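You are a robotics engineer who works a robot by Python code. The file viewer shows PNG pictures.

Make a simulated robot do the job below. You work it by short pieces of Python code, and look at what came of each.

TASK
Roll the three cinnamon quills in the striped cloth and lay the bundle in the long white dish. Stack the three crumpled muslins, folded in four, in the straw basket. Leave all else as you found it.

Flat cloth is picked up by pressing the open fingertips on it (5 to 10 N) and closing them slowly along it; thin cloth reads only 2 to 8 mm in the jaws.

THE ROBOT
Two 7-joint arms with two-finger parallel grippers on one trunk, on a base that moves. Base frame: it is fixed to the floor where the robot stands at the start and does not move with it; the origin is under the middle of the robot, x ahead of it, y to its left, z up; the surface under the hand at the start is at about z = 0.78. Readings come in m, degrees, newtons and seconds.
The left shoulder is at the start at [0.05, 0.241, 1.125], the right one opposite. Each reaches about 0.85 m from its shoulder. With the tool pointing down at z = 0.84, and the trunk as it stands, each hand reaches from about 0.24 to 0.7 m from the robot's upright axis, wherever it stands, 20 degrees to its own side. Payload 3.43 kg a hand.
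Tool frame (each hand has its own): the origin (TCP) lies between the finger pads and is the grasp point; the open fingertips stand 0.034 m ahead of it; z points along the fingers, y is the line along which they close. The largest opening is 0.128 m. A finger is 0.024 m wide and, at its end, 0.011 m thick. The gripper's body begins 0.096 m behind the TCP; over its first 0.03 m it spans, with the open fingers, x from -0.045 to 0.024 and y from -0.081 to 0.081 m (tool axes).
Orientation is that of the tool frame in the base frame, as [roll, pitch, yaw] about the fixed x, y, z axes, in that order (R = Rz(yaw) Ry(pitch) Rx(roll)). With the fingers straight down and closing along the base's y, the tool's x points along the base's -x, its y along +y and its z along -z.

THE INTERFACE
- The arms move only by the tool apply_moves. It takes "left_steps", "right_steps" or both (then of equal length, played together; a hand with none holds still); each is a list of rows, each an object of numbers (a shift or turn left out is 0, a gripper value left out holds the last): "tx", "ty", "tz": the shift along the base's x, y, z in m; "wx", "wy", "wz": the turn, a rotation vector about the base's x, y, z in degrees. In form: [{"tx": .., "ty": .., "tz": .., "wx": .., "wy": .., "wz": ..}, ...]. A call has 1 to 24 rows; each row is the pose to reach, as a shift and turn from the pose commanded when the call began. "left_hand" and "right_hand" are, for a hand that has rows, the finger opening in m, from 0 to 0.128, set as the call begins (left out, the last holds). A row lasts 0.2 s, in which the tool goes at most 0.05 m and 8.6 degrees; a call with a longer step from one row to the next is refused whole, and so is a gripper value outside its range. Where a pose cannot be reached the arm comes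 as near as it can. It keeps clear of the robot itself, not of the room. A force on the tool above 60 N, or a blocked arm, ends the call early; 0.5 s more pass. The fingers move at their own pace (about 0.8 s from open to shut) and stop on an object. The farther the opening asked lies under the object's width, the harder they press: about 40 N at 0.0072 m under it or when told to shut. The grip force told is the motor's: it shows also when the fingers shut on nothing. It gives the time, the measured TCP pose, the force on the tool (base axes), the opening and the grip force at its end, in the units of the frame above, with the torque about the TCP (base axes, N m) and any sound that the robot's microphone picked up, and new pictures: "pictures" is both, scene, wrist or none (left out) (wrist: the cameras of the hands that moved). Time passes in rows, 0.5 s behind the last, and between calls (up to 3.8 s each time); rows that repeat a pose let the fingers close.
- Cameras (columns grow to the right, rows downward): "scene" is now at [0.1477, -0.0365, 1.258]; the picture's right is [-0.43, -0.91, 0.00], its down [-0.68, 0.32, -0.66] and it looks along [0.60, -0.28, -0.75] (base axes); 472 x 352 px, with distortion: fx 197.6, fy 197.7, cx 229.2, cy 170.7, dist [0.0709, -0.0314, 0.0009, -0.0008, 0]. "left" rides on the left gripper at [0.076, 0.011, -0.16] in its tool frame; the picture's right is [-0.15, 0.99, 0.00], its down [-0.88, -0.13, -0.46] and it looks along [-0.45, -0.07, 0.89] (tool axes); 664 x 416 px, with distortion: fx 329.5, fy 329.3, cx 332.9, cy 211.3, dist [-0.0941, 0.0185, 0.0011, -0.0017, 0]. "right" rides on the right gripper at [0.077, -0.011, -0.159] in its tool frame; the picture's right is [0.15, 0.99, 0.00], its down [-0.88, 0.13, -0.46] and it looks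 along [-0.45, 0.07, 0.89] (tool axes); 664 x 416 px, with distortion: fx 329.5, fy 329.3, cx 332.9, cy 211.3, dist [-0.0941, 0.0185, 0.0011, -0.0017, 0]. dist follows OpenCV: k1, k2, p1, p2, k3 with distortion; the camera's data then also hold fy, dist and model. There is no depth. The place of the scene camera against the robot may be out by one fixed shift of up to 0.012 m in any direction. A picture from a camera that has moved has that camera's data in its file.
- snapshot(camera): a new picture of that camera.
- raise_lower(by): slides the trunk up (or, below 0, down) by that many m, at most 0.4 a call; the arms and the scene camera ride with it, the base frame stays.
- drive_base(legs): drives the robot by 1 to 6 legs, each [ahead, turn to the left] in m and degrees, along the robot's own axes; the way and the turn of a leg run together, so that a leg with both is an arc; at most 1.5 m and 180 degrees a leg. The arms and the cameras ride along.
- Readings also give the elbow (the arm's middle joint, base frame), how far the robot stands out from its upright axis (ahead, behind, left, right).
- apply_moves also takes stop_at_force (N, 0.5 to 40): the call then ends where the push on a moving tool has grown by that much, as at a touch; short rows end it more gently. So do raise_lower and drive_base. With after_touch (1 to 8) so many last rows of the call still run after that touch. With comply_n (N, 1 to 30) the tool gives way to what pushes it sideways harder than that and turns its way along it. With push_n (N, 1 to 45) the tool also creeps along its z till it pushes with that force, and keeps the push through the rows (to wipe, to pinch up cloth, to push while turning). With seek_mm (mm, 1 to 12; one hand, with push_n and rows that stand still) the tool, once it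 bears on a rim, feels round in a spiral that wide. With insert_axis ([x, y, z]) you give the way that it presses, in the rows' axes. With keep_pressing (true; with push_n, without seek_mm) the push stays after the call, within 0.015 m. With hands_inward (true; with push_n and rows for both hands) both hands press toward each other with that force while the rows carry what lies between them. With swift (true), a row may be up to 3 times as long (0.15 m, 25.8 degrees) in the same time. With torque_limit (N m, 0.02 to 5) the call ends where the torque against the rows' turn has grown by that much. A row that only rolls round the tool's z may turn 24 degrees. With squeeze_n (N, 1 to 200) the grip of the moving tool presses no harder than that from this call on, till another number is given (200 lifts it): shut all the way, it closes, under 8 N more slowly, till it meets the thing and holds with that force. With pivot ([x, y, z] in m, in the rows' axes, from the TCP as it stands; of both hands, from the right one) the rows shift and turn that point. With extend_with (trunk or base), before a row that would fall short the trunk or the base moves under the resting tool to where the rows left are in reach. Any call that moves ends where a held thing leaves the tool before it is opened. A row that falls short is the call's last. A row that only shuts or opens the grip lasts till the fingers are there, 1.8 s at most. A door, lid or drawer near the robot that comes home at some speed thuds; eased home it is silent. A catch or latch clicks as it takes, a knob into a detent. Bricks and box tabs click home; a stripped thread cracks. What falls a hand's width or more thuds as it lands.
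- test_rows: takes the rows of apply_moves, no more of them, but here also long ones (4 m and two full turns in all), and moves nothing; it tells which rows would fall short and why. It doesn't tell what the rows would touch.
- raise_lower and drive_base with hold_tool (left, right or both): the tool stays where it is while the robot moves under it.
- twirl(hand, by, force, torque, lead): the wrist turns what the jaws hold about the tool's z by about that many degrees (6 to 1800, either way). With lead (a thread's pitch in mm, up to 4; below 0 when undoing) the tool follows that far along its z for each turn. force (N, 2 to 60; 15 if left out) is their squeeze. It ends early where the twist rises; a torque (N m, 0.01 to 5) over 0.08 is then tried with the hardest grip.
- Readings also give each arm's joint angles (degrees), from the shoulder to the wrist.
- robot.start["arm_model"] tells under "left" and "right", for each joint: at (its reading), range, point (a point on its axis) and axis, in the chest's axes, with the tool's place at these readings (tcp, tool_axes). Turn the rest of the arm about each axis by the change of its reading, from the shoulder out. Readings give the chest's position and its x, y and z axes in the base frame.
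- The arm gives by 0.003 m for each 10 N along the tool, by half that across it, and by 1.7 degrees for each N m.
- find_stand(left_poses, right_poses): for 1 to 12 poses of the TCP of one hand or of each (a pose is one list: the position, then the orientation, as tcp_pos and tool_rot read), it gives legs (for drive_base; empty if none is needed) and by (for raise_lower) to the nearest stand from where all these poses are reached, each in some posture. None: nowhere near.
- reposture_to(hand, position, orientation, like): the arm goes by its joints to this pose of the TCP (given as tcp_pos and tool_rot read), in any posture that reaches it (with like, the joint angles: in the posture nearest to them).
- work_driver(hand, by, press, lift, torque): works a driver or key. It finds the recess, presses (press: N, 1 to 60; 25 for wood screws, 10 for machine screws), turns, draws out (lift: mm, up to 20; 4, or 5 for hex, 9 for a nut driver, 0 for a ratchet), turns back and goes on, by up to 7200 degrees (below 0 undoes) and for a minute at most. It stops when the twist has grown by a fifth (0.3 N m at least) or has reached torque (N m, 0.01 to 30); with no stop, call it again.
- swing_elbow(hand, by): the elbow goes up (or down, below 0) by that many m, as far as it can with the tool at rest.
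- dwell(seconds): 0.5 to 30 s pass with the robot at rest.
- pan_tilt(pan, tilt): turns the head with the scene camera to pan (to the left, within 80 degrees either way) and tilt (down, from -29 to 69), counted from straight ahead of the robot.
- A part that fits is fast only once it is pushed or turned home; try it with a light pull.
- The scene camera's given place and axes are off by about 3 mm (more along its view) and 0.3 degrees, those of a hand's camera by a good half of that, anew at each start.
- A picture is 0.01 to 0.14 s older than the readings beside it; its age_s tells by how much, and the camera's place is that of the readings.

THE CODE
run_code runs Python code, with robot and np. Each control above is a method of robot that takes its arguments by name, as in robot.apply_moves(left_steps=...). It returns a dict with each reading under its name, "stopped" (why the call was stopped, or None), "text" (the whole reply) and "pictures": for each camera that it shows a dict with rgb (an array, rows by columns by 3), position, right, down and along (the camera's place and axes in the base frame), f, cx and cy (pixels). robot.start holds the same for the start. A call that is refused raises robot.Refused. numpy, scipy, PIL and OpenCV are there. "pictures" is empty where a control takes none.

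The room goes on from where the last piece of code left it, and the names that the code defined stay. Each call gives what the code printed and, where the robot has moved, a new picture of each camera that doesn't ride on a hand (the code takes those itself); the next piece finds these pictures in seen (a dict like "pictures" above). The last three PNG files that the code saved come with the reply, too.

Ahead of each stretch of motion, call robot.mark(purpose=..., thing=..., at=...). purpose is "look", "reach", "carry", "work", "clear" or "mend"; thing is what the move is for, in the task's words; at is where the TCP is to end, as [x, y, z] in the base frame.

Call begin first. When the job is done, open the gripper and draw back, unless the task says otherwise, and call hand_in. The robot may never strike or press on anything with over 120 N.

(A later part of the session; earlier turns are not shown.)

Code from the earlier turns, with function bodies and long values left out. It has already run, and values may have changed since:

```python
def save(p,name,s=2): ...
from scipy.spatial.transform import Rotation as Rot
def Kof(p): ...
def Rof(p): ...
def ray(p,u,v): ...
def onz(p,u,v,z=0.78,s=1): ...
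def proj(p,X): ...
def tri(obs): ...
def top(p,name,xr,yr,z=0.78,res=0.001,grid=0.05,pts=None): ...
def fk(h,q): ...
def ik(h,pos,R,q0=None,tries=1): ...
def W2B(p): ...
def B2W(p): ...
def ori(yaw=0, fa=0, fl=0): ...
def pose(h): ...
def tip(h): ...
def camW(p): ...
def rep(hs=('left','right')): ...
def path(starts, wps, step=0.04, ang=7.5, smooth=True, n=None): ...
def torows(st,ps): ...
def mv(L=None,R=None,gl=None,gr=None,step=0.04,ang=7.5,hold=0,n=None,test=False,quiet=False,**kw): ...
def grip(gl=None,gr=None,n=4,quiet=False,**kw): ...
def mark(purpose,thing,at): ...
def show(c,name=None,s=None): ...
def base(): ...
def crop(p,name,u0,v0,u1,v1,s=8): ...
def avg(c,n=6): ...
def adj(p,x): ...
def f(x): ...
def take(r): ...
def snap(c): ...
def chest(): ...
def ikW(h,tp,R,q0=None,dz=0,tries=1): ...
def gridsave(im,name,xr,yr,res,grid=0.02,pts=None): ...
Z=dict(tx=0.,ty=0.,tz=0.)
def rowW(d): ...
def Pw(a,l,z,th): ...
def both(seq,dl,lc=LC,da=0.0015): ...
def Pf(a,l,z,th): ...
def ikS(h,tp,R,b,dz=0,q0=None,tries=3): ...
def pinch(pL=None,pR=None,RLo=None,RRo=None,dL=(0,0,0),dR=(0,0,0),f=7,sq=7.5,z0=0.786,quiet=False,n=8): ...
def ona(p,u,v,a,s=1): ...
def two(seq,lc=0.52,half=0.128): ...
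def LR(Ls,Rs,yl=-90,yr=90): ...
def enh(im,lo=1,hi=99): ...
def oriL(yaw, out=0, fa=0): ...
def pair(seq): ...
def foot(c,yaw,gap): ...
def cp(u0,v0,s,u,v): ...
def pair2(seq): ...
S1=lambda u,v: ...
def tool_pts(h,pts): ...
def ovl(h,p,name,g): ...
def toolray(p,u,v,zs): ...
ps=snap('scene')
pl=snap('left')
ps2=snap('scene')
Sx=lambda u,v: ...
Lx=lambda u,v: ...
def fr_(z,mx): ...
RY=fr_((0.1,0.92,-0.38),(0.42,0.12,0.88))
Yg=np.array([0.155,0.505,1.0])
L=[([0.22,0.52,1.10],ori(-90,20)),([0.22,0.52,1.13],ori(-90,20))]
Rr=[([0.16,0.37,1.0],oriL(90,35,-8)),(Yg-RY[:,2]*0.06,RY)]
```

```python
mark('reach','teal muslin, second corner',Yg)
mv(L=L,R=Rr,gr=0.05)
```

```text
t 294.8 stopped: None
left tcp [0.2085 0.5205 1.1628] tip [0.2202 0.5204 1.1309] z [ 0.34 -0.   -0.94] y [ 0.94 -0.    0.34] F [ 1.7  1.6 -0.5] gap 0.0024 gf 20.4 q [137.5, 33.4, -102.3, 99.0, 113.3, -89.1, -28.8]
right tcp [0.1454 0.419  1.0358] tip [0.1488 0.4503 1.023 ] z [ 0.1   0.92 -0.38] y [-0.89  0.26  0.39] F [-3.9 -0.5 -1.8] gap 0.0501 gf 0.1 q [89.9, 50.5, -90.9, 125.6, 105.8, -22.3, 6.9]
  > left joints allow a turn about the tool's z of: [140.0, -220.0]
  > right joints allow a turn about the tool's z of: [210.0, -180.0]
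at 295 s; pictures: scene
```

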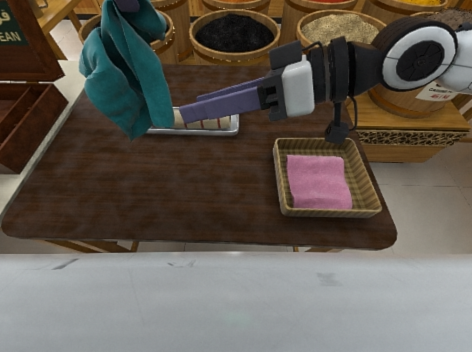

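```python
ps=snap('scene');pl=snap('left');pr=snap('right');crop(ps,'s.png',50,0,230,170,6);save(pl,'l.png',2);save(pr,'r.png',2)
```

```text
at 295 s; pictures: s.png, l.png, r.png
```

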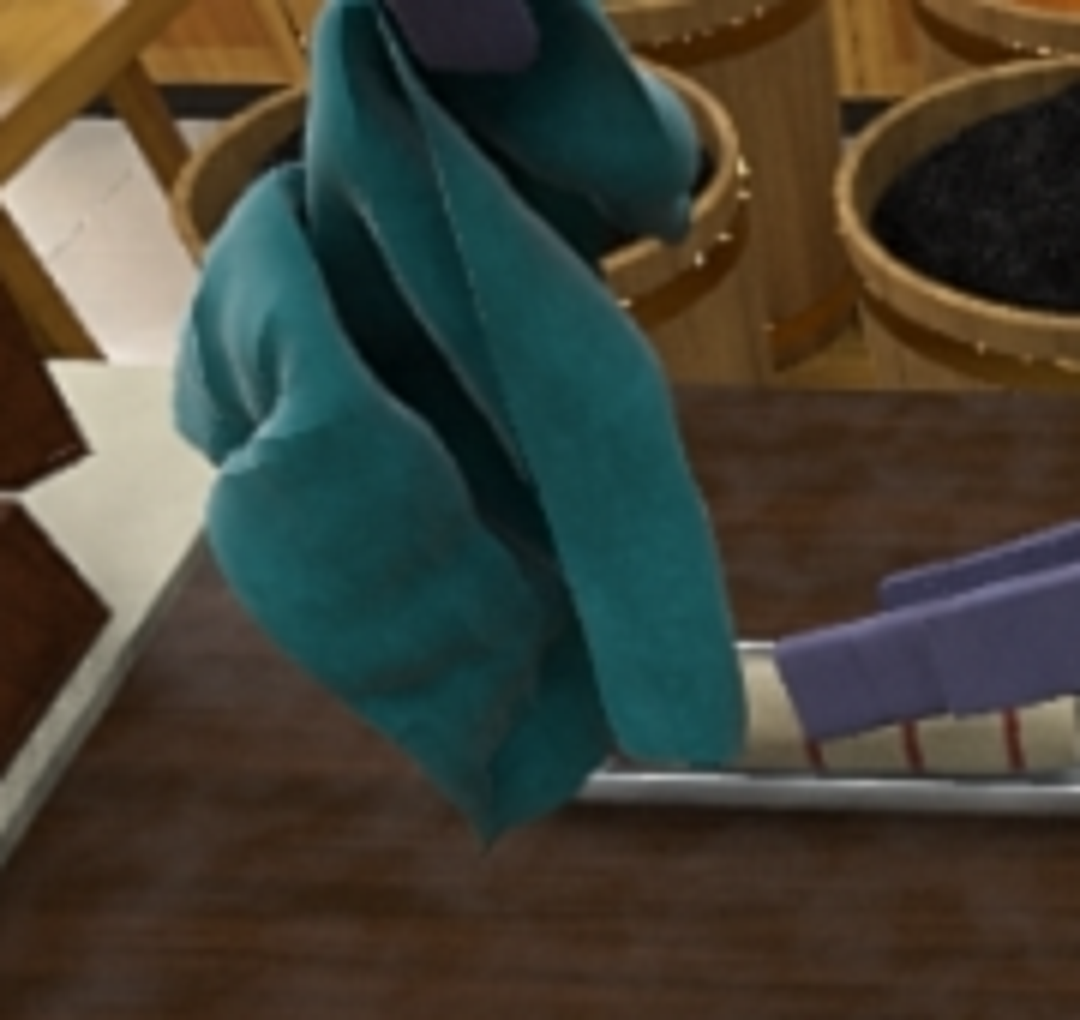

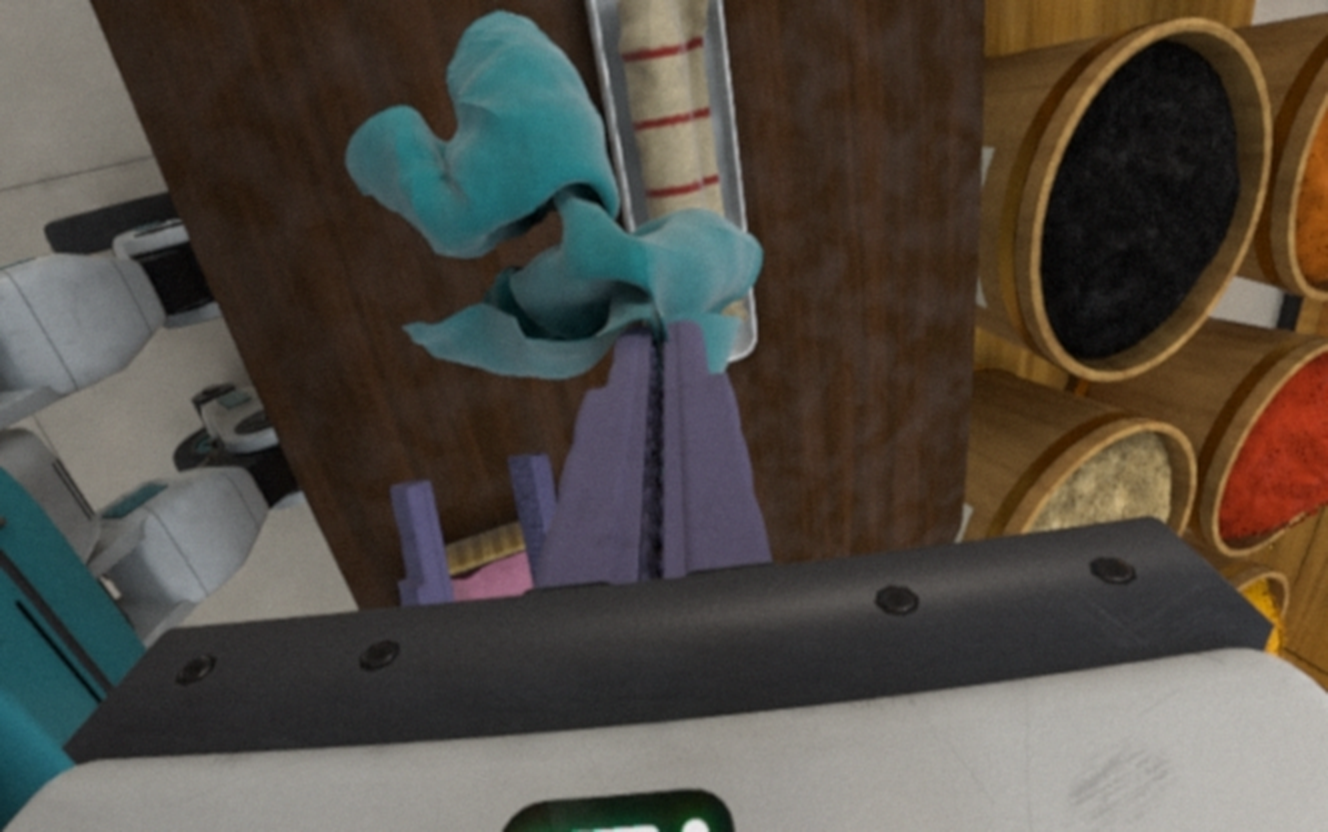

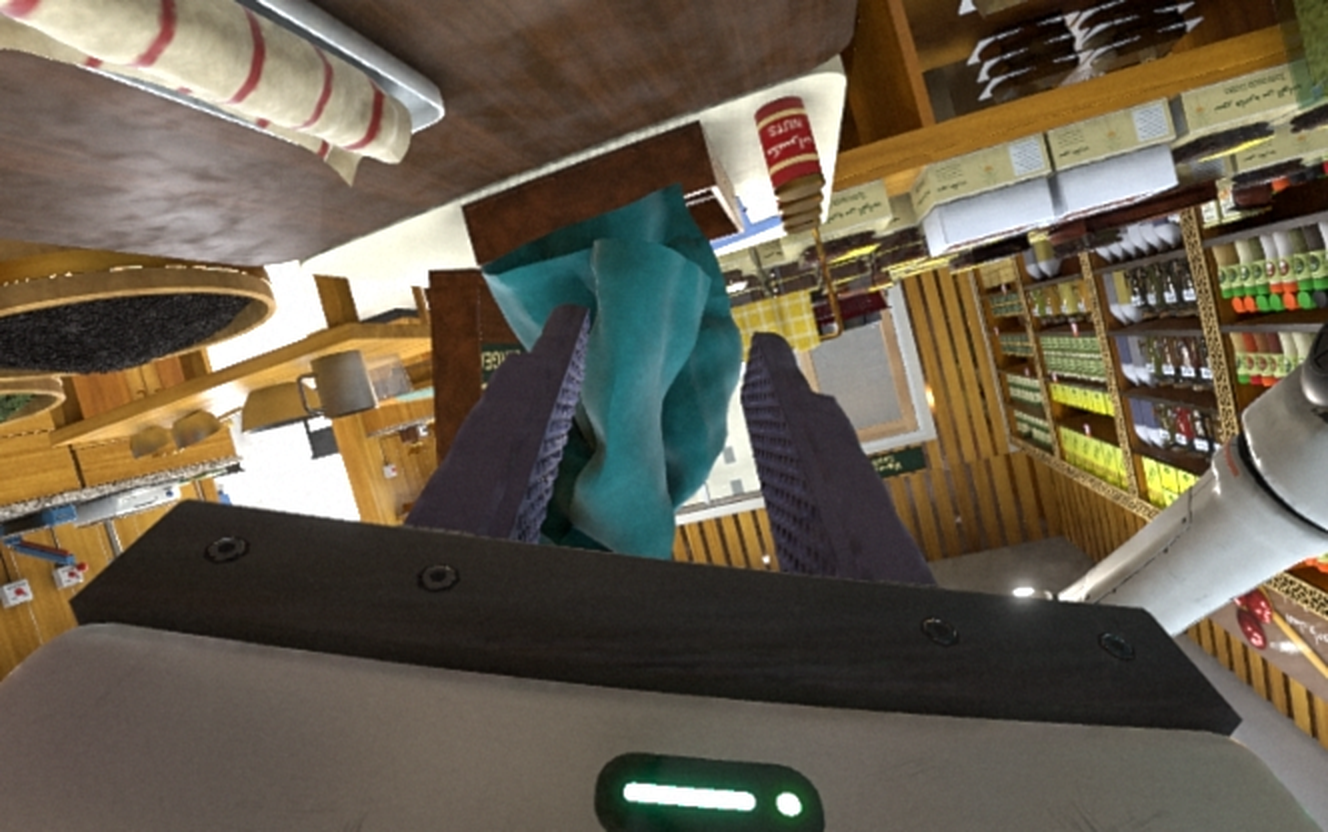

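```python
crop(pr,'r.png',230,80,390,290,5)
Sx=lambda u,v:(ps,*cp(50,0,6,u,v),1)
print('Y',tri([Sx(617,752),(pl,404,327,2),(pr,703,272,2)]))
print('Y2',tri([Sx(735,765),(pr,597,240,2)]),tri([Sx(745,735),(pr,597,240,2)]))
print('Z',tri([Sx(487,848),(pr,680,184,2)]))
print('back',tri([Sx(690,235),(pr,484,270,2)]))
P,R=pose('right');Tp=tip('right')
for nm,u,v in[('Y',703,272),('Y2',597,240),('mid',660,245),('back',484,270)]:
    print(nm,[(Tp+R@q).round(3) for q in toolray(pr,(u+.5)/2-.5,(v+.5)/2-.5,[0.05,0.07,0.1,0.15])])
```

```text
Y (array([0.13794565, 0.51838888, 0.99281221]), [np.float64(0.004480173942437726), np.float64(0.0031216562826489828), np.float64(0.003958514454444358)])
Y2 (array([0.17088566, 0.5001217 , 0.96484874]), [np.float64(0.0033918525002707397), np.float64(0.003391852500270657)]) (array([0.17337982, 0.49631805, 0.9689613 ]), [np.float64(0.001389721278166141), np.float64(0.0013897212781661388)])
Z (array([0.148931  , 0.58445137, 0.93574478]), [np.float64(0.00338532487084614), np.float64(0.003385324870846113)])
back (array([0.24918392, 0.50348709, 1.01506854]), [np.float64(0.05720057149180553), np.float64(0.05720057149180546)])
Y [array([0.135, 0.493, 0.992]), array([0.138, 0.514, 0.989]), array([0.142, 0.544, 0.985]), array([0.148, 0.595, 0.978])]
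Y2 [array([0.168, 0.481, 0.971]), array([0.174, 0.501, 0.967]), array([0.181, 0.53 , 0.96 ]), array([0.195, 0.578, 0.949])]
mid [array([0.147, 0.487, 0.979]), array([0.151, 0.507, 0.975]), array([0.156, 0.536, 0.969]), array([0.165, 0.586, 0.96 ])]
back [array([0.212, 0.476, 0.97 ]), array([0.221, 0.495, 0.965]), array([0.234, 0.523, 0.958]), array([0.257, 0.57 , 0.947])]
at 295 s; pictures: r.png
```

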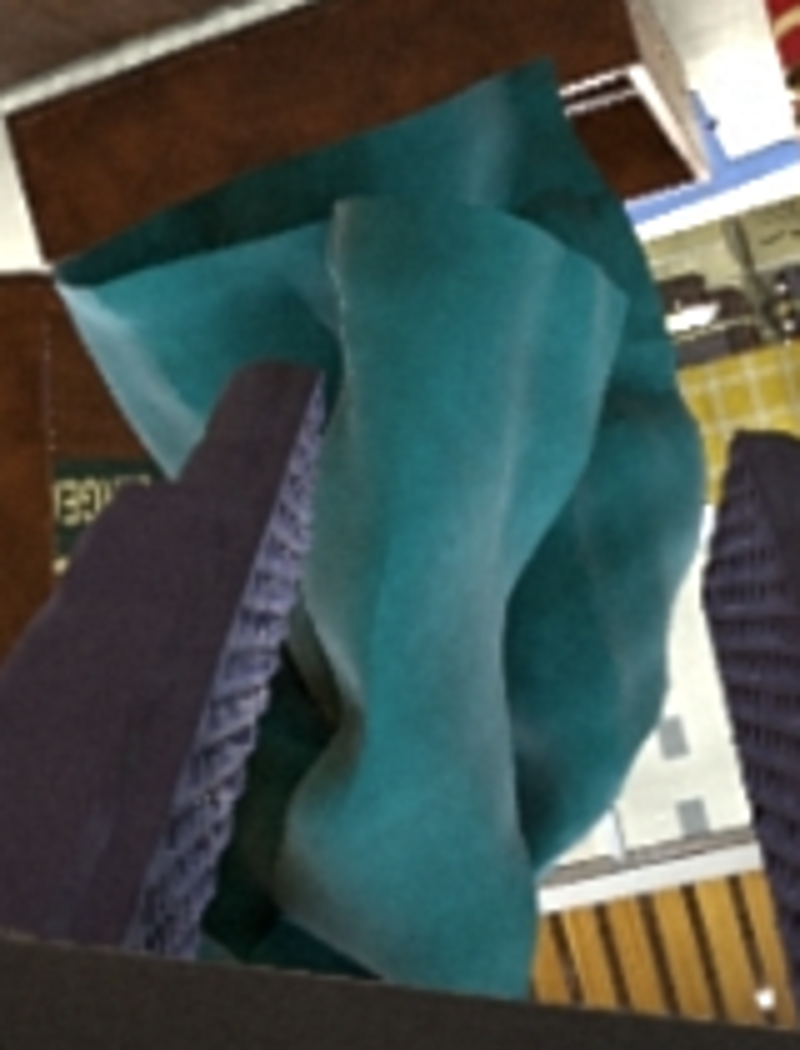

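```python
Rz=lambda d:Rot.from_euler('z',d,degrees=True).as_matrix()
g0=tip('left');g1=np.array([0.19,0.565,1.13]);ang_=100
Yn=g1+Rz(ang_)@(np.array([0.138,0.518,0.992])-g0)
u1=Rz(ang_)@np.array([0.62,0.21,0.75]);u2=Rz(ang_)@np.array([0.66,-0.50,-0.56])
RY=fr_(u2+0.25*u1,u1);print(Yn,RY)
L=[((g0+g1)/2+[0,0.01,0],Rz(50)@ori(-90,20)),(g1,Rz(ang_)@ori(-90,20))]
pre=Yn+u1*0.012-RY[:,2]*0.04
Rr=[((tip('right')+pre)/2+[0,-0.02,0.0],Rot.from_matrix([pose('right')[1],RY]).mean().as_matrix()),(pre,RY)]
t=mv(L=L,R=Rr,test=True);print(pre,ikW('right',pre,RY))
```

```text
[0.20664158 0.48447096 0.9911292 ] [[ 0.3585773  -0.88442273  0.29869508]
 [-0.46449217  0.10850925  0.8789043 ]
 [-0.80973412 -0.45389666 -0.37189848]]
15 rows every row is in reach
[0.19092011 0.45620416 1.01500514] (array([ 86.,  48., -89., 127.,  64., -24.,  -4.]), np.float64(0.0), array([ 0.04, -0.07,  1.12]))
at 295 s; pictures: scene
```

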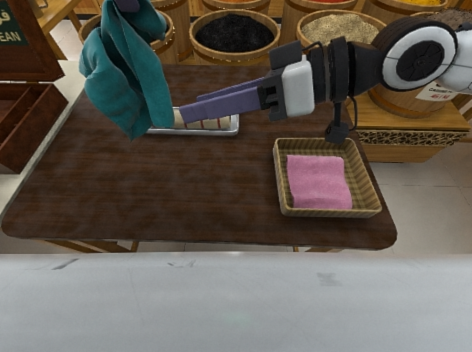

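```python
mv(L=L,R=Rr,gr=0.036,ang=6.5)
```

```text
t 298.7 stopped: None
left tcp [0.1915 0.5537 1.1618] tip [0.1896 0.5652 1.1299] z [-0.06  0.34 -0.94] y [-0.17  0.92  0.34] F [ 0.8  1.  -2.6] gap 0.0024 gf 20.2 q [142.5, 14.6, -122.1, 77.9, 130.1, -107.1, 55.2]
right tcp [0.1806 0.4261 1.0278] tip [0.1908 0.456  1.0152] z [ 0.3   0.88 -0.37] y [-0.88  0.11 -0.45] F [-4.  -1.1 -3.3] gap 0.0351 gf 0.1 q [89.9, 47.6, -92.9, 127.1, 61.5, -21.9, -0.4]
  > left joints allow a turn about the tool's z of: [230.0, -130.0]
  > right joints allow a turn about the tool's z of: [220.0, -320.0]
at 299 s; pictures: scene
```

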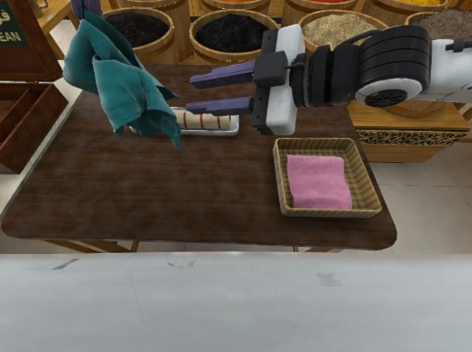

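```python
ps=snap('scene');pl=snap('left');pr=snap('right');crop(ps,'s.png',30,0,230,190,5);save(pl,'l.png',2);save(pr,'r.png',2)
```

```text
at 299 s; pictures: s.png, l.png, r.png
```

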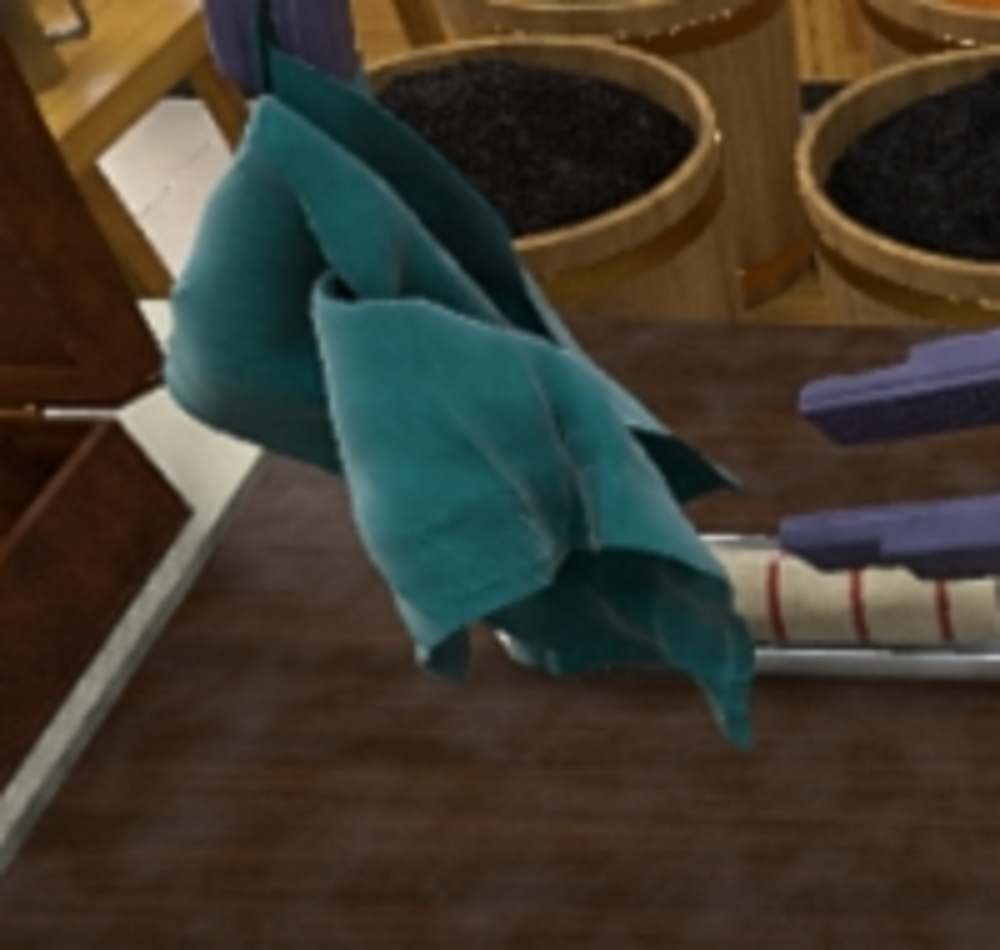

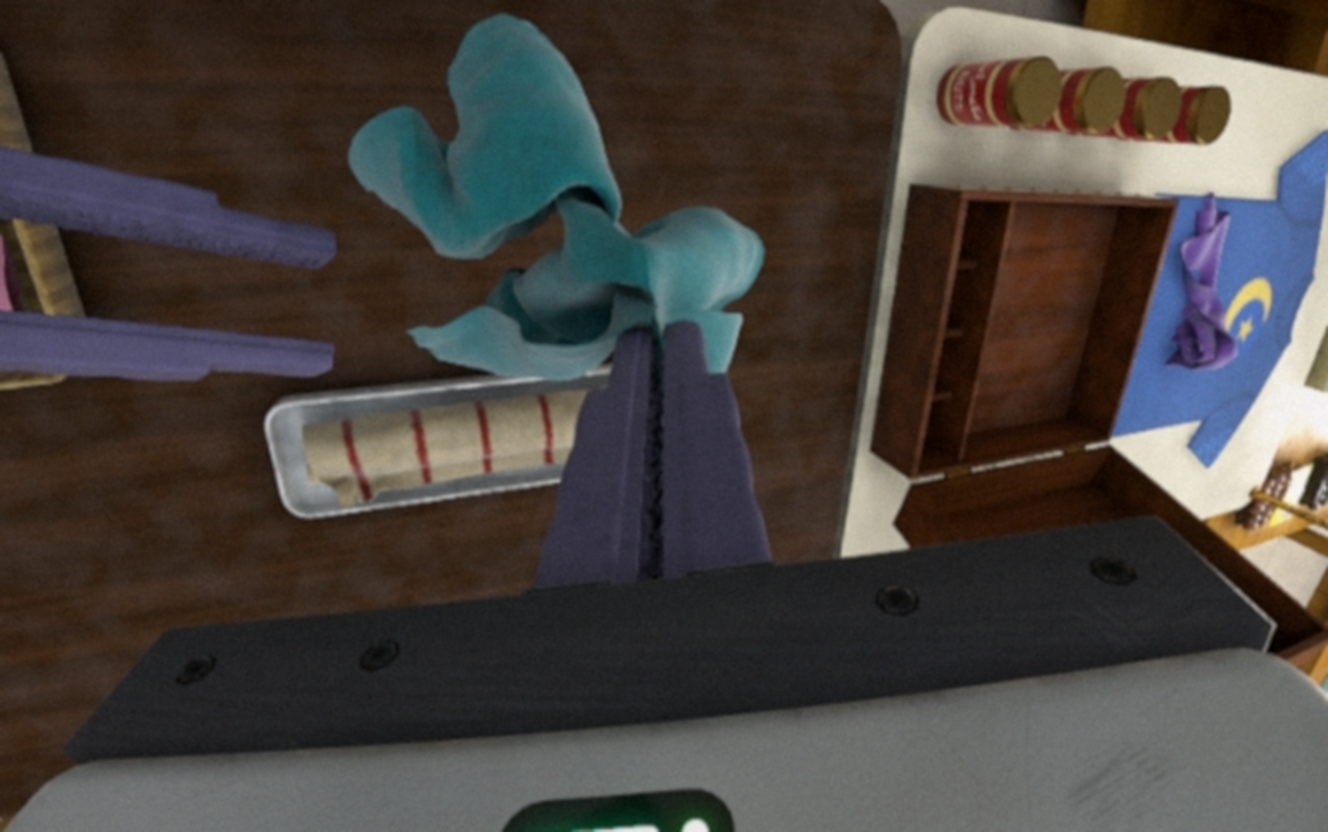

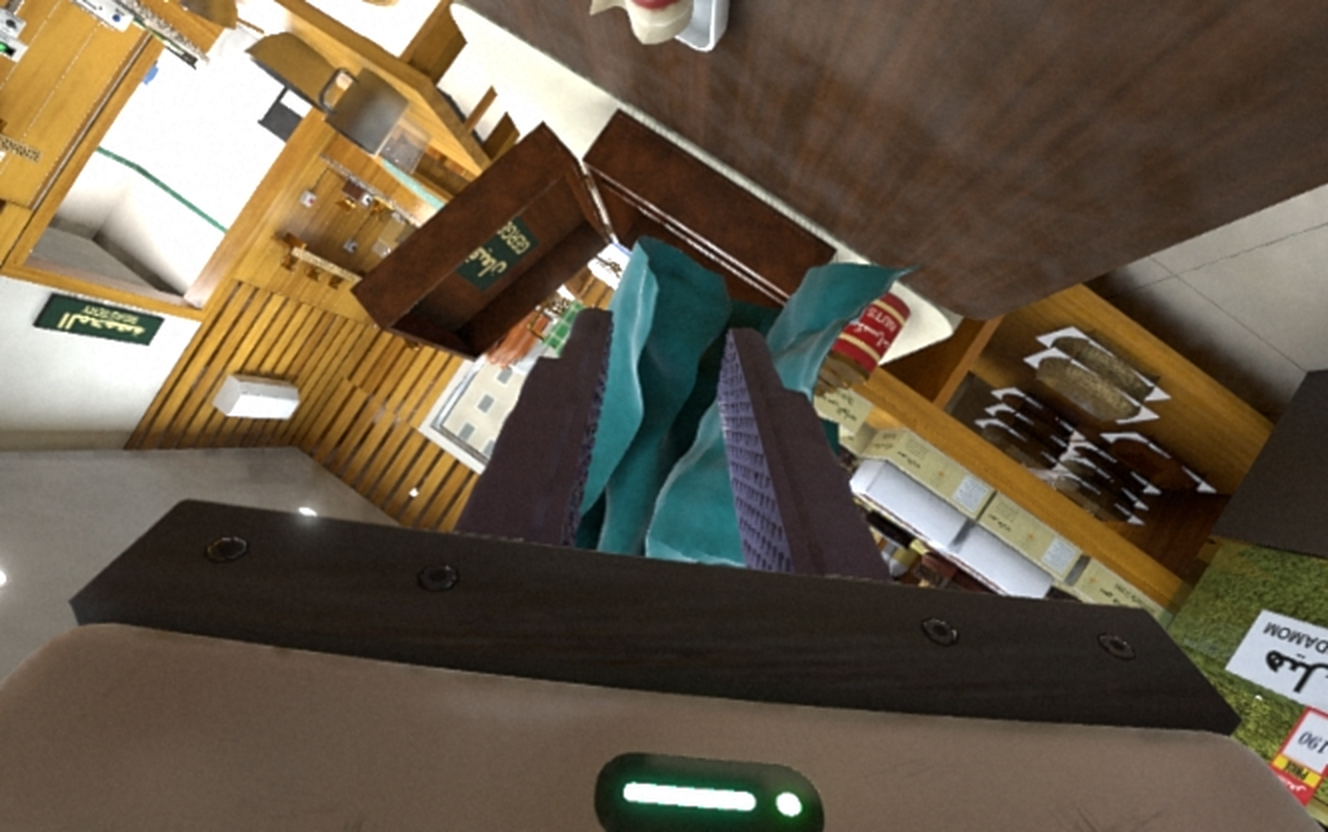

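```python
P,R=pose('right');Tp=tip('right')
Sx=lambda u,v:(ps,*cp(30,0,5,u,v),1)
for nm,o in [('Y',[(pl,409,331,2),(pr,657,277,2)]),('Y3',[Sx(741,487),(pl,409,331,2),(pr,657,277,2)]),('Y2',[Sx(682,503),(pr,640,238,2)]),('hem',[(pl,440,327,2),(pr,640,360,2)]),('hem',[(pl,480,305,2),(pr,640,420,2)]),('Z',[Sx(750,748),(pr,917,267,2)])]:
    X,r=tri(o);print(nm,X.round(4),np.round(r,4),(R.T@(X-Tp)).round(4))
```

```text
Y [0.2124 0.4855 0.988 ] [0.0011 0.0011] [ 0.016  -0.0035  0.0425]
Y3 [0.2133 0.4873 0.9911] [0.0048 0.0032 0.0031] [ 0.0129 -0.0054  0.0432]
Y2 [0.2352 0.5222 0.9714] [0.0009 0.0009] [ 0.0205 -0.012   0.0878]
hem [0.2033 0.5    1.0159] [0.0002 0.0002] [-0.0166 -0.0064  0.0421]
hem [0.1909 0.5168 1.0351] [0.001 0.001] [-0.0444 -0.0023  0.046 ]
Z [0.138  0.4875 0.9319] [0.0009 0.0009] [0.034  0.088  0.0427]
at 299 s; pictures: none, as the robot has not moved
```

```python
tgt=Tp+R@np.array([0.002,-0.005,0.065])
mv(R=[(Tp+R@np.array([0.002,-0.005,0.025]),R),(tgt,R)],step=0.018,quiet=True)
pr=snap('right');ovl('right',pr,'r0.png',0.035)
grip(gr=0.0,n=1,squeeze_n=25)
pr=snap('right');save(pr,'r.png',2);pl=snap('left');save(pl,'l.png',2)
```

```text
t 302.4 stopped: None
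right tcp [0.2051 0.4812 1.0043] tip [0.2153 0.5111 0.9917] z [ 0.3   0.88 -0.37] y [-0.89  0.11 -0.45] F [-3.5 -0.8 -2.8] gap 0.0018 gf 40.1 q [83.6, 35.6, -90.3, 117.4, 53.4, -24.0, 3.6]
  > right joints allow a turn about the tool's z of: [230.0, -320.0]
at 302 s; pictures: scene, r0.png, r.png, l.png
```

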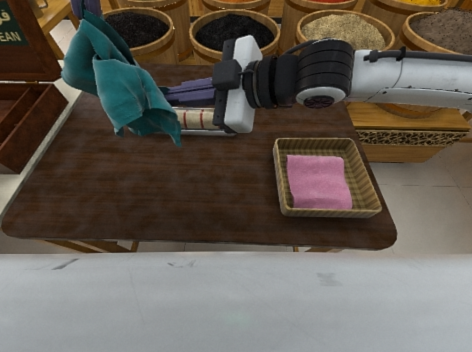

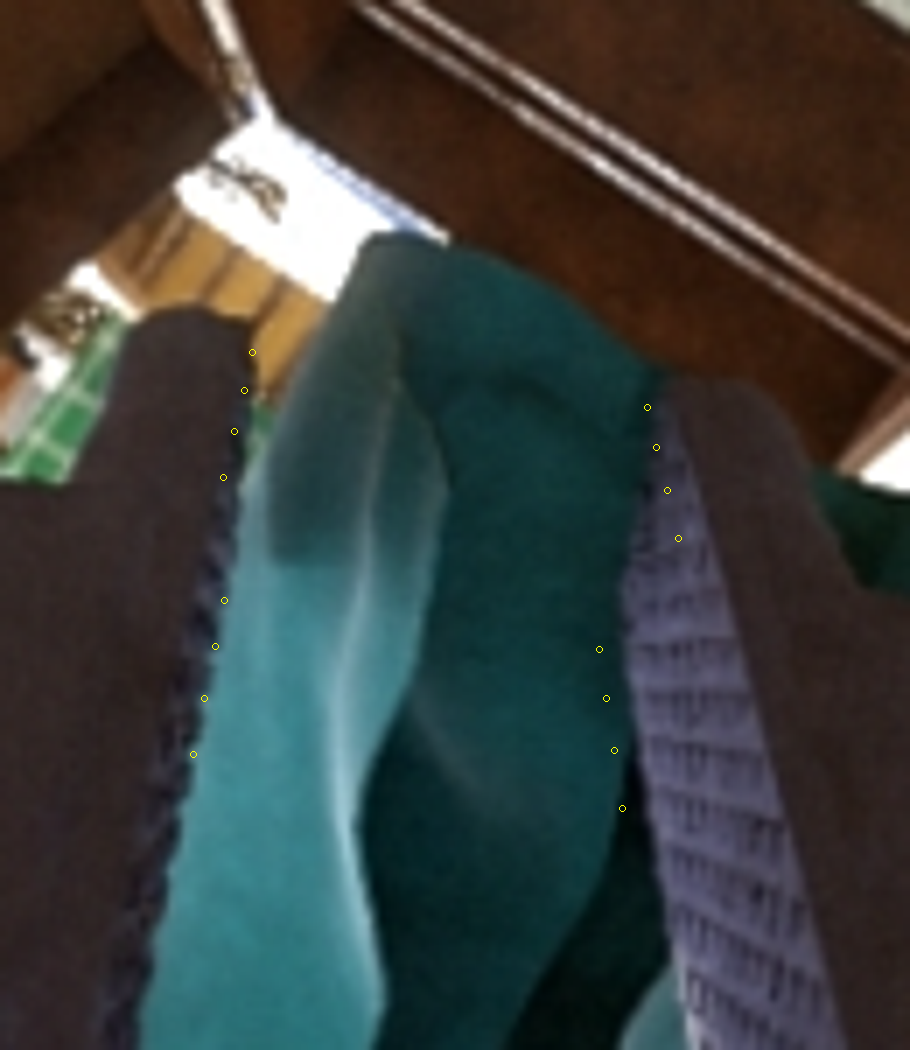

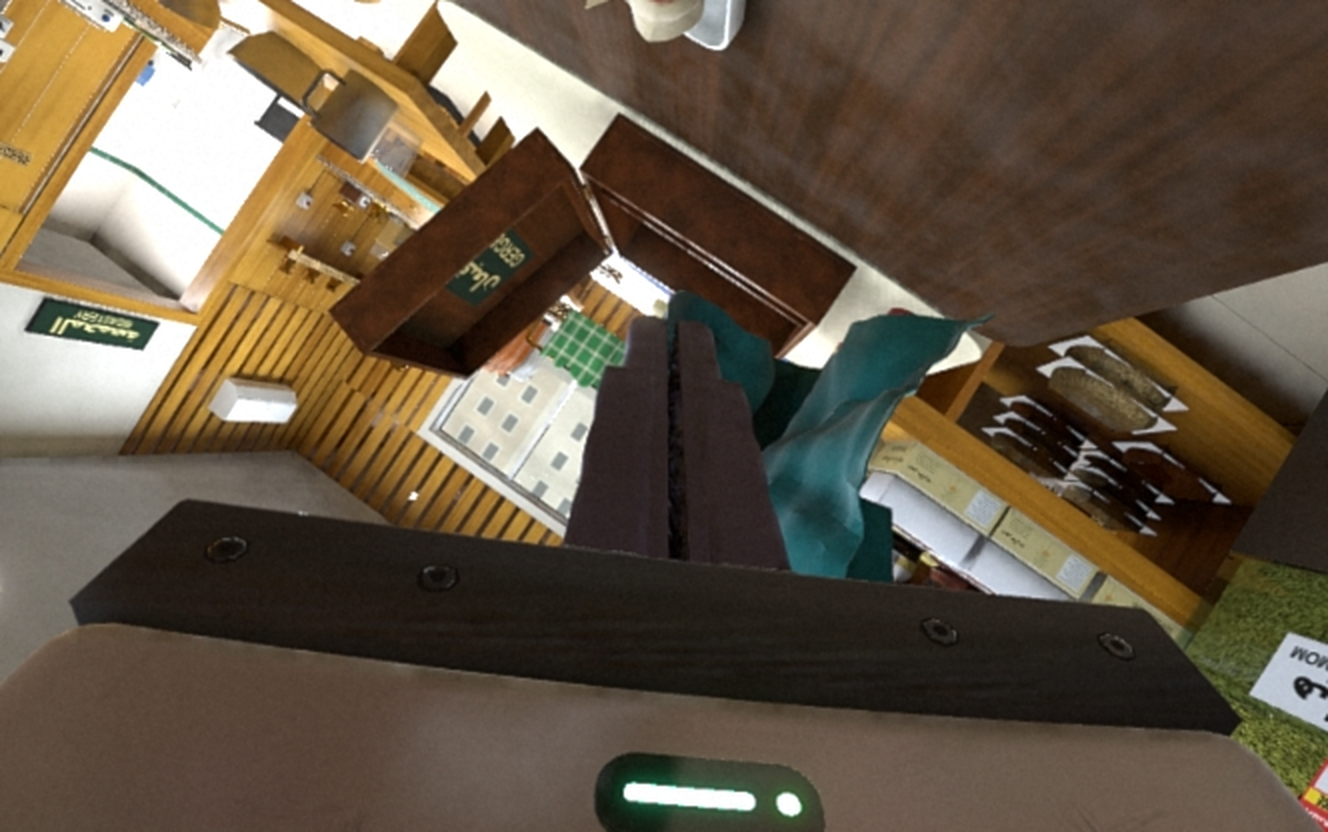

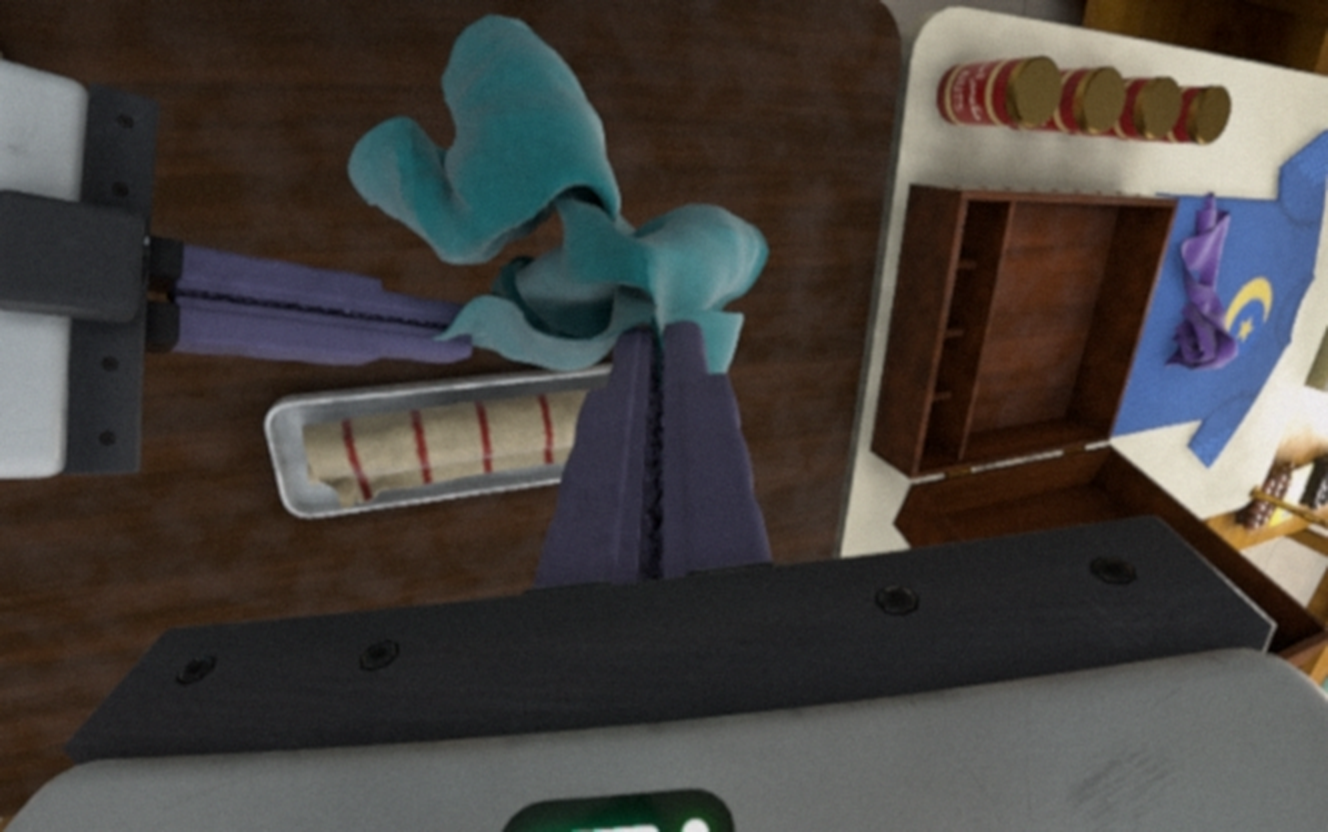

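```python
L=[([0.19,0.58,1.11],ori(5,0,0)),([0.19,0.578,1.085],ori(-5,0,-15))]
Rr=[([0.205,0.465,1.06],oriL(80,48,5)),([0.19,0.44,1.14],oriL(90,28,0))]
t=mv(L=L,R=Rr,test=True)
if 'every row' in t['text']:
    mark('work','teal muslin: hang it from one corner',[0.19,0.44,1.14])
    mv(L=L,R=Rr,step=0.025,ang=6)
```

```text
8 rows every row is in reach
t 304.9 stopped: None
left tcp [0.1904 0.5864 1.1179] tip [0.1904 0.5777 1.085 ] z [-0.   -0.26 -0.97] y [ 0.09  0.96 -0.26] F [0.8 1.1 0.8] gap 0.0024 gf 20.4 q [137.2, 45.0, -116.2, 93.1, 133.3, -88.1, 36.4]
right tcp [0.1902 0.4245 1.1698] tip [0.1902 0.4404 1.1398] z [-0.    0.47 -0.88] y [-1.   -0.01 -0.  ] F [-1.7  0.1 -3.8] gap 0.0018 gf 23.8 q [117.8, 19.9, -82.6, 82.4, 124.2, -82.6, -19.0]
  > left joints allow a turn about the tool's z of: [220.0, -150.0]
  > right joints allow a turn about the tool's z of: [210.0, -160.0]
at 305 s; pictures: scene
```

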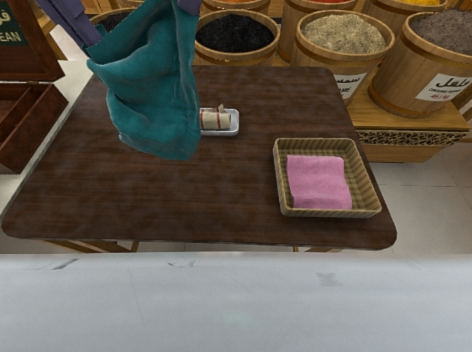

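```python
ps=snap('scene');pl=snap('left');pr=snap('right');save(ps,'s.png',2);save(pl,'l.png',2);save(pr,'r.png',2)
```

```text
at 306 s; pictures: s.png, l.png, r.png
```

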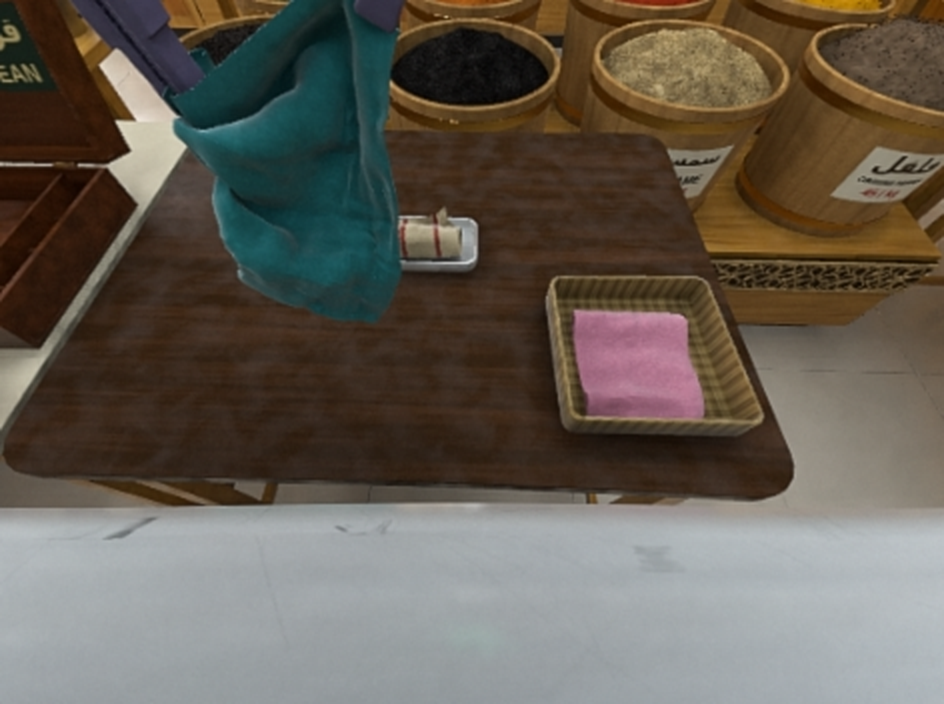

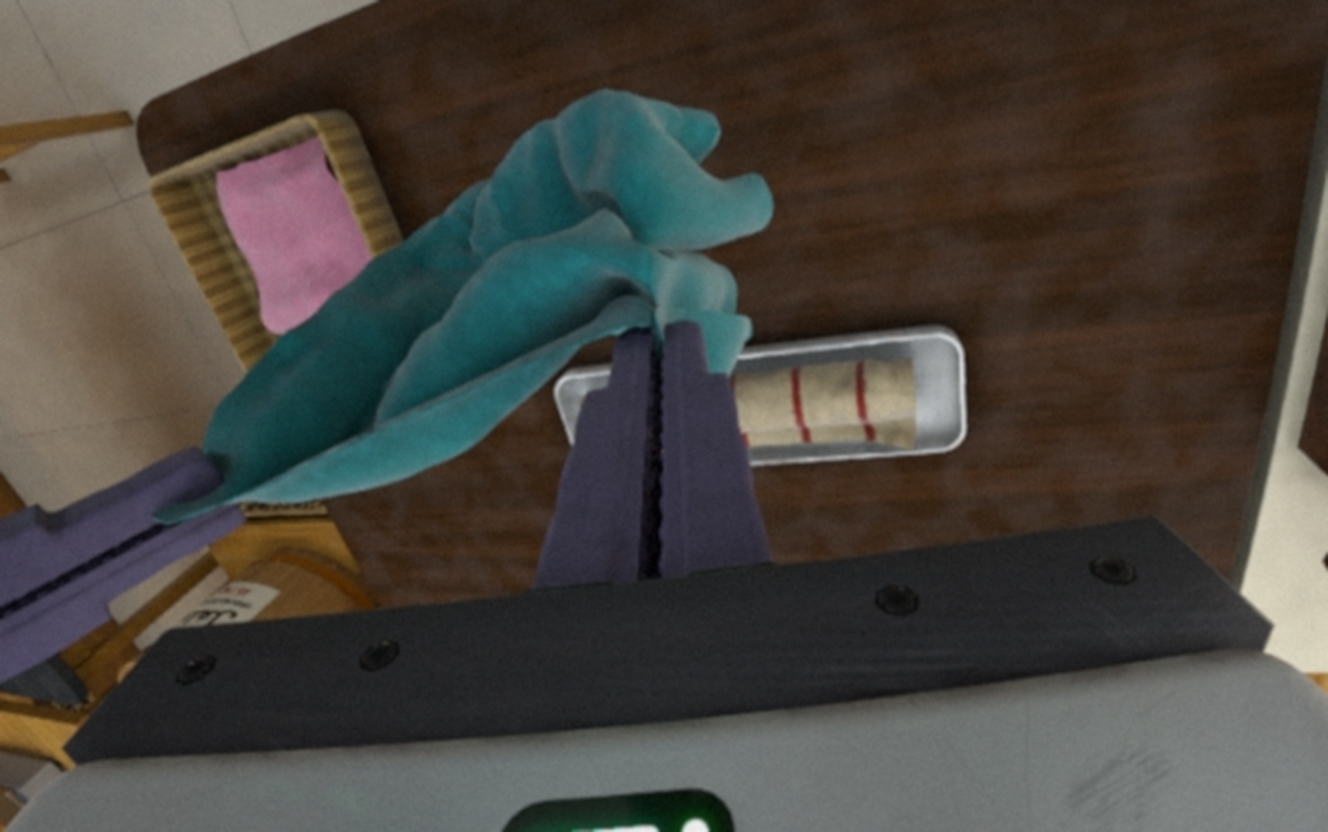

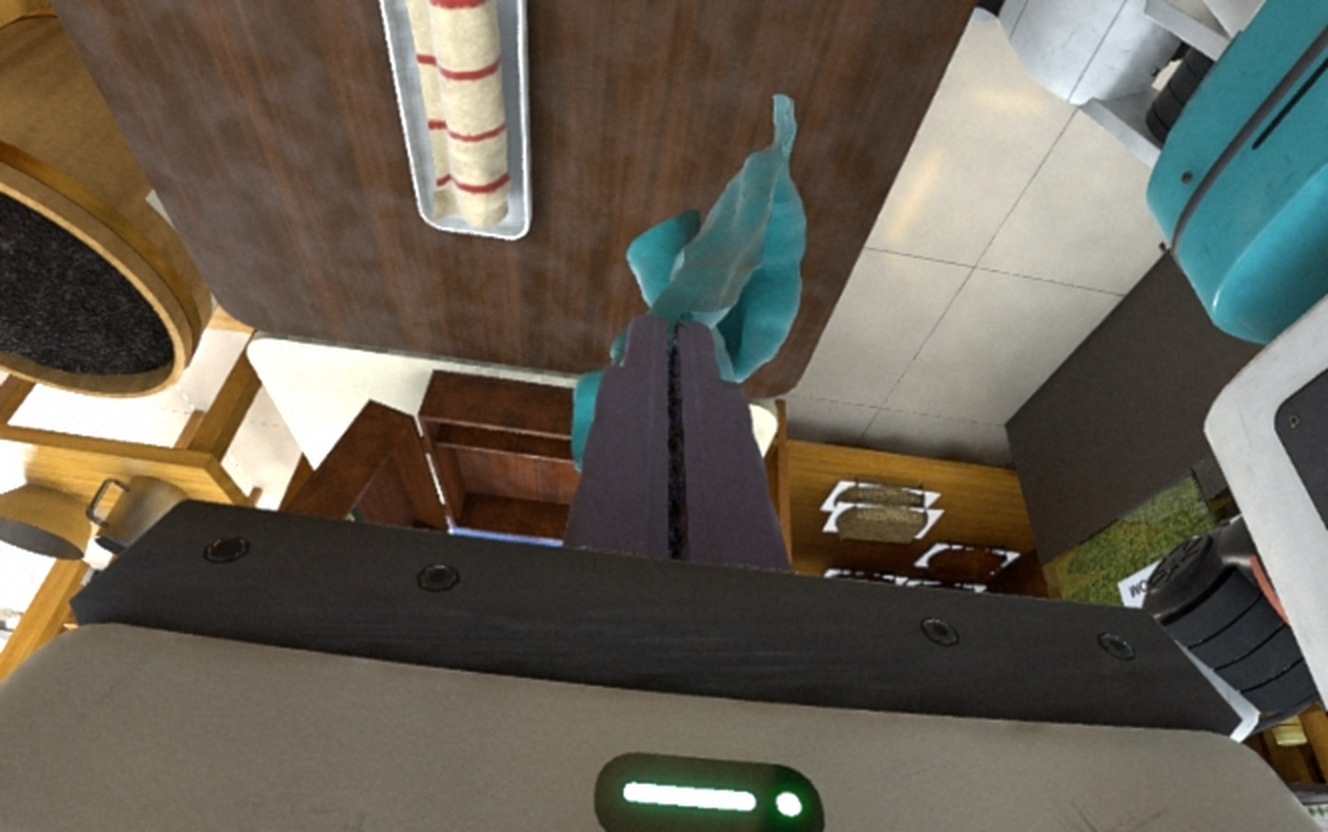

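```python
L=[([0.19,0.585,1.10],oriL(-50,35,0)),([0.19,0.59,1.115],oriL(-90,45,0))]
t=mv(L=L+[([0.19,0.68,1.13],oriL(-90,40,0))],test=True)
if 'every row' in t['text']:
    mv(L=L,step=0.025,ang=7.5,squeeze_n=5)
    ps=snap('scene');pl=snap('left');save(ps,'s.png',2);save(pl,'l.png',2)
```

```text
16 rows every row is in reach
t 309.0 stopped: None
left tcp [0.1902 0.6085 1.1415] tip [0.1904 0.584  1.118 ] z [ 0.   -0.72 -0.69] y [1. 0. 0.] F [  2.  -12.3   4.3] gap 0.0029 gf 6.1 q [122.5, 63.1, -101.5, 90.4, 145.3, -84.2, -59.5]
  > left joints allow a turn about the tool's z of: [120.0, -240.0]
at 311 s; pictures: scene, s.png, l.png
```

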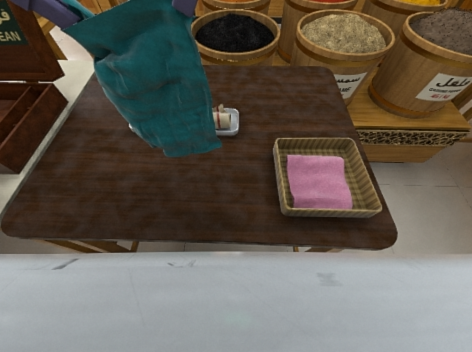

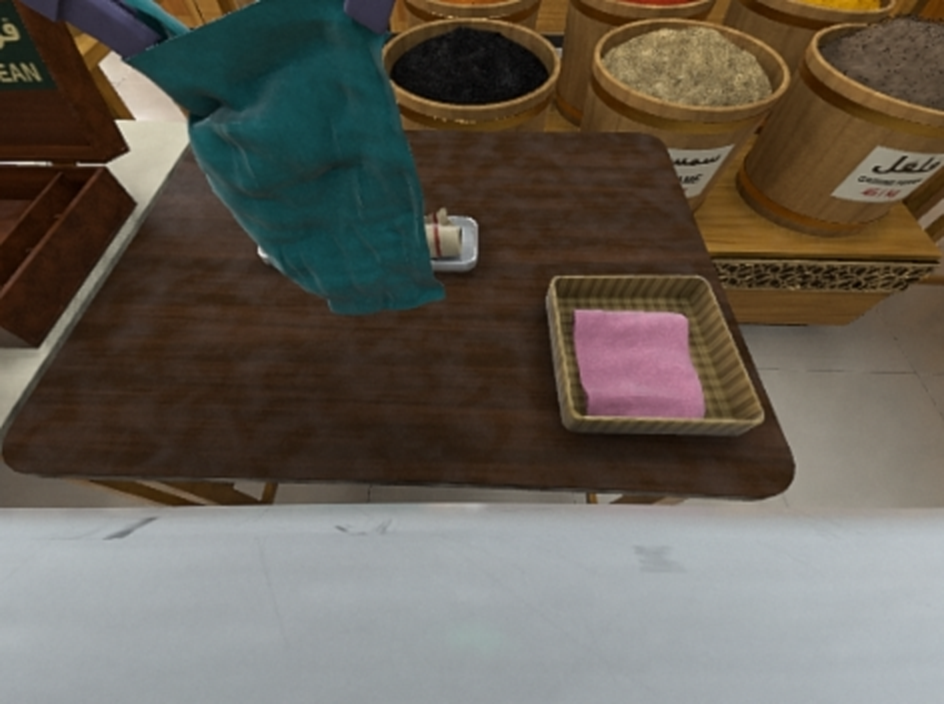

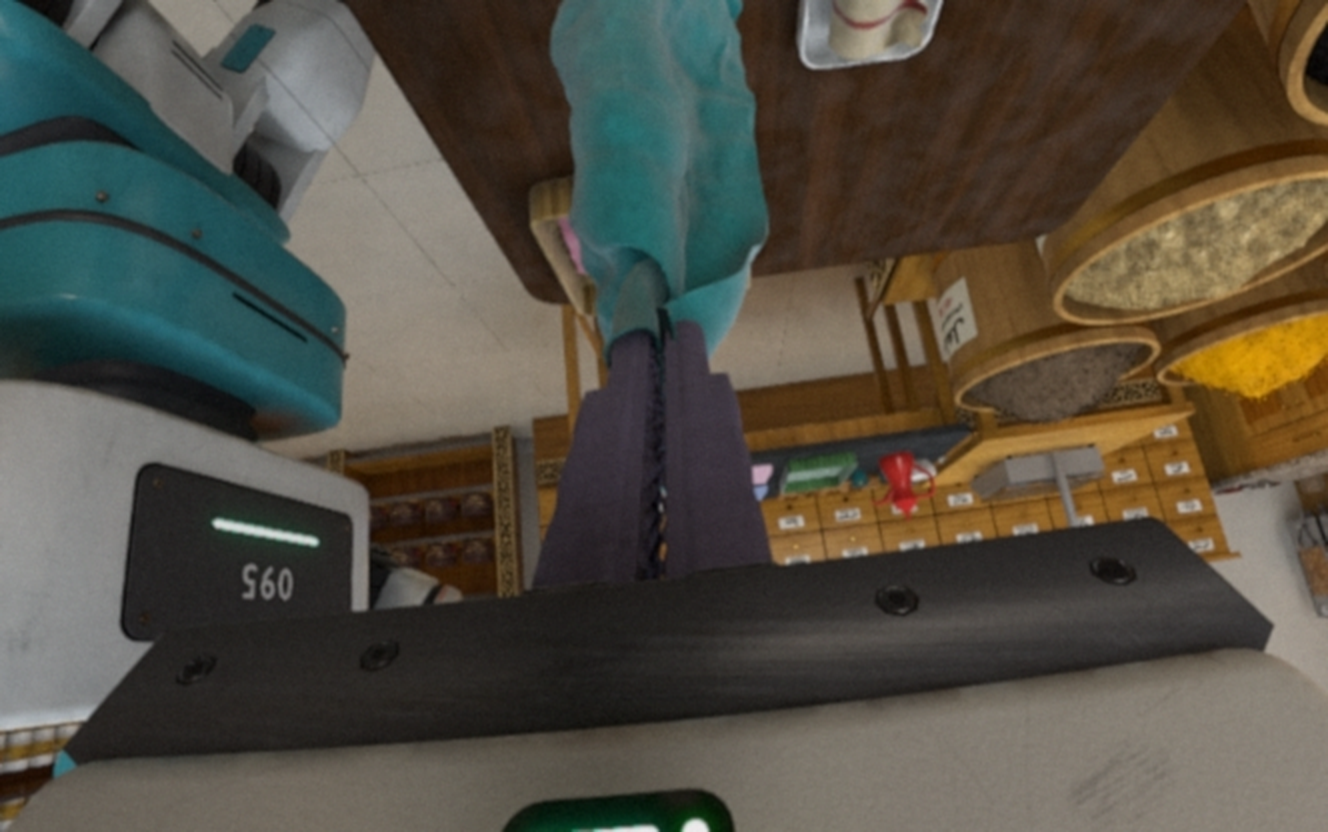

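```python
take(robot.apply_moves(left_steps=[Z]*5,squeeze_n=2));rep()
pl=snap('left');ovl('left',pl,'l.png',0.003)
```

```text
t 311.9 stopped: None
left tcp [0.19   0.6085 1.1409] tip [0.1903 0.5839 1.1174] z [ 0.01 -0.72 -0.69] y [1.   0.   0.01] F [  2.5 -11.9   5.3] gap 0.0032 gf 4.3 q [124.1, 63.2, -103.8, 90.8, 145.9, -83.3, -60.1]
right tcp [0.1887 0.43   1.1677] tip [0.1885 0.4462 1.1378] z [-0.01  0.48 -0.88] y [-1.   -0.01 -0.  ] F [-4.7 14.7 -6.5] gap 0.0018 gf 24.5 q [117.6, 19.4, -82.6, 82.5, 124.3, -81.8, -18.9]
  > left joints allow a turn about the tool's z of: [120.0, -240.0]
at 312 s; pictures: scene, l.png
```

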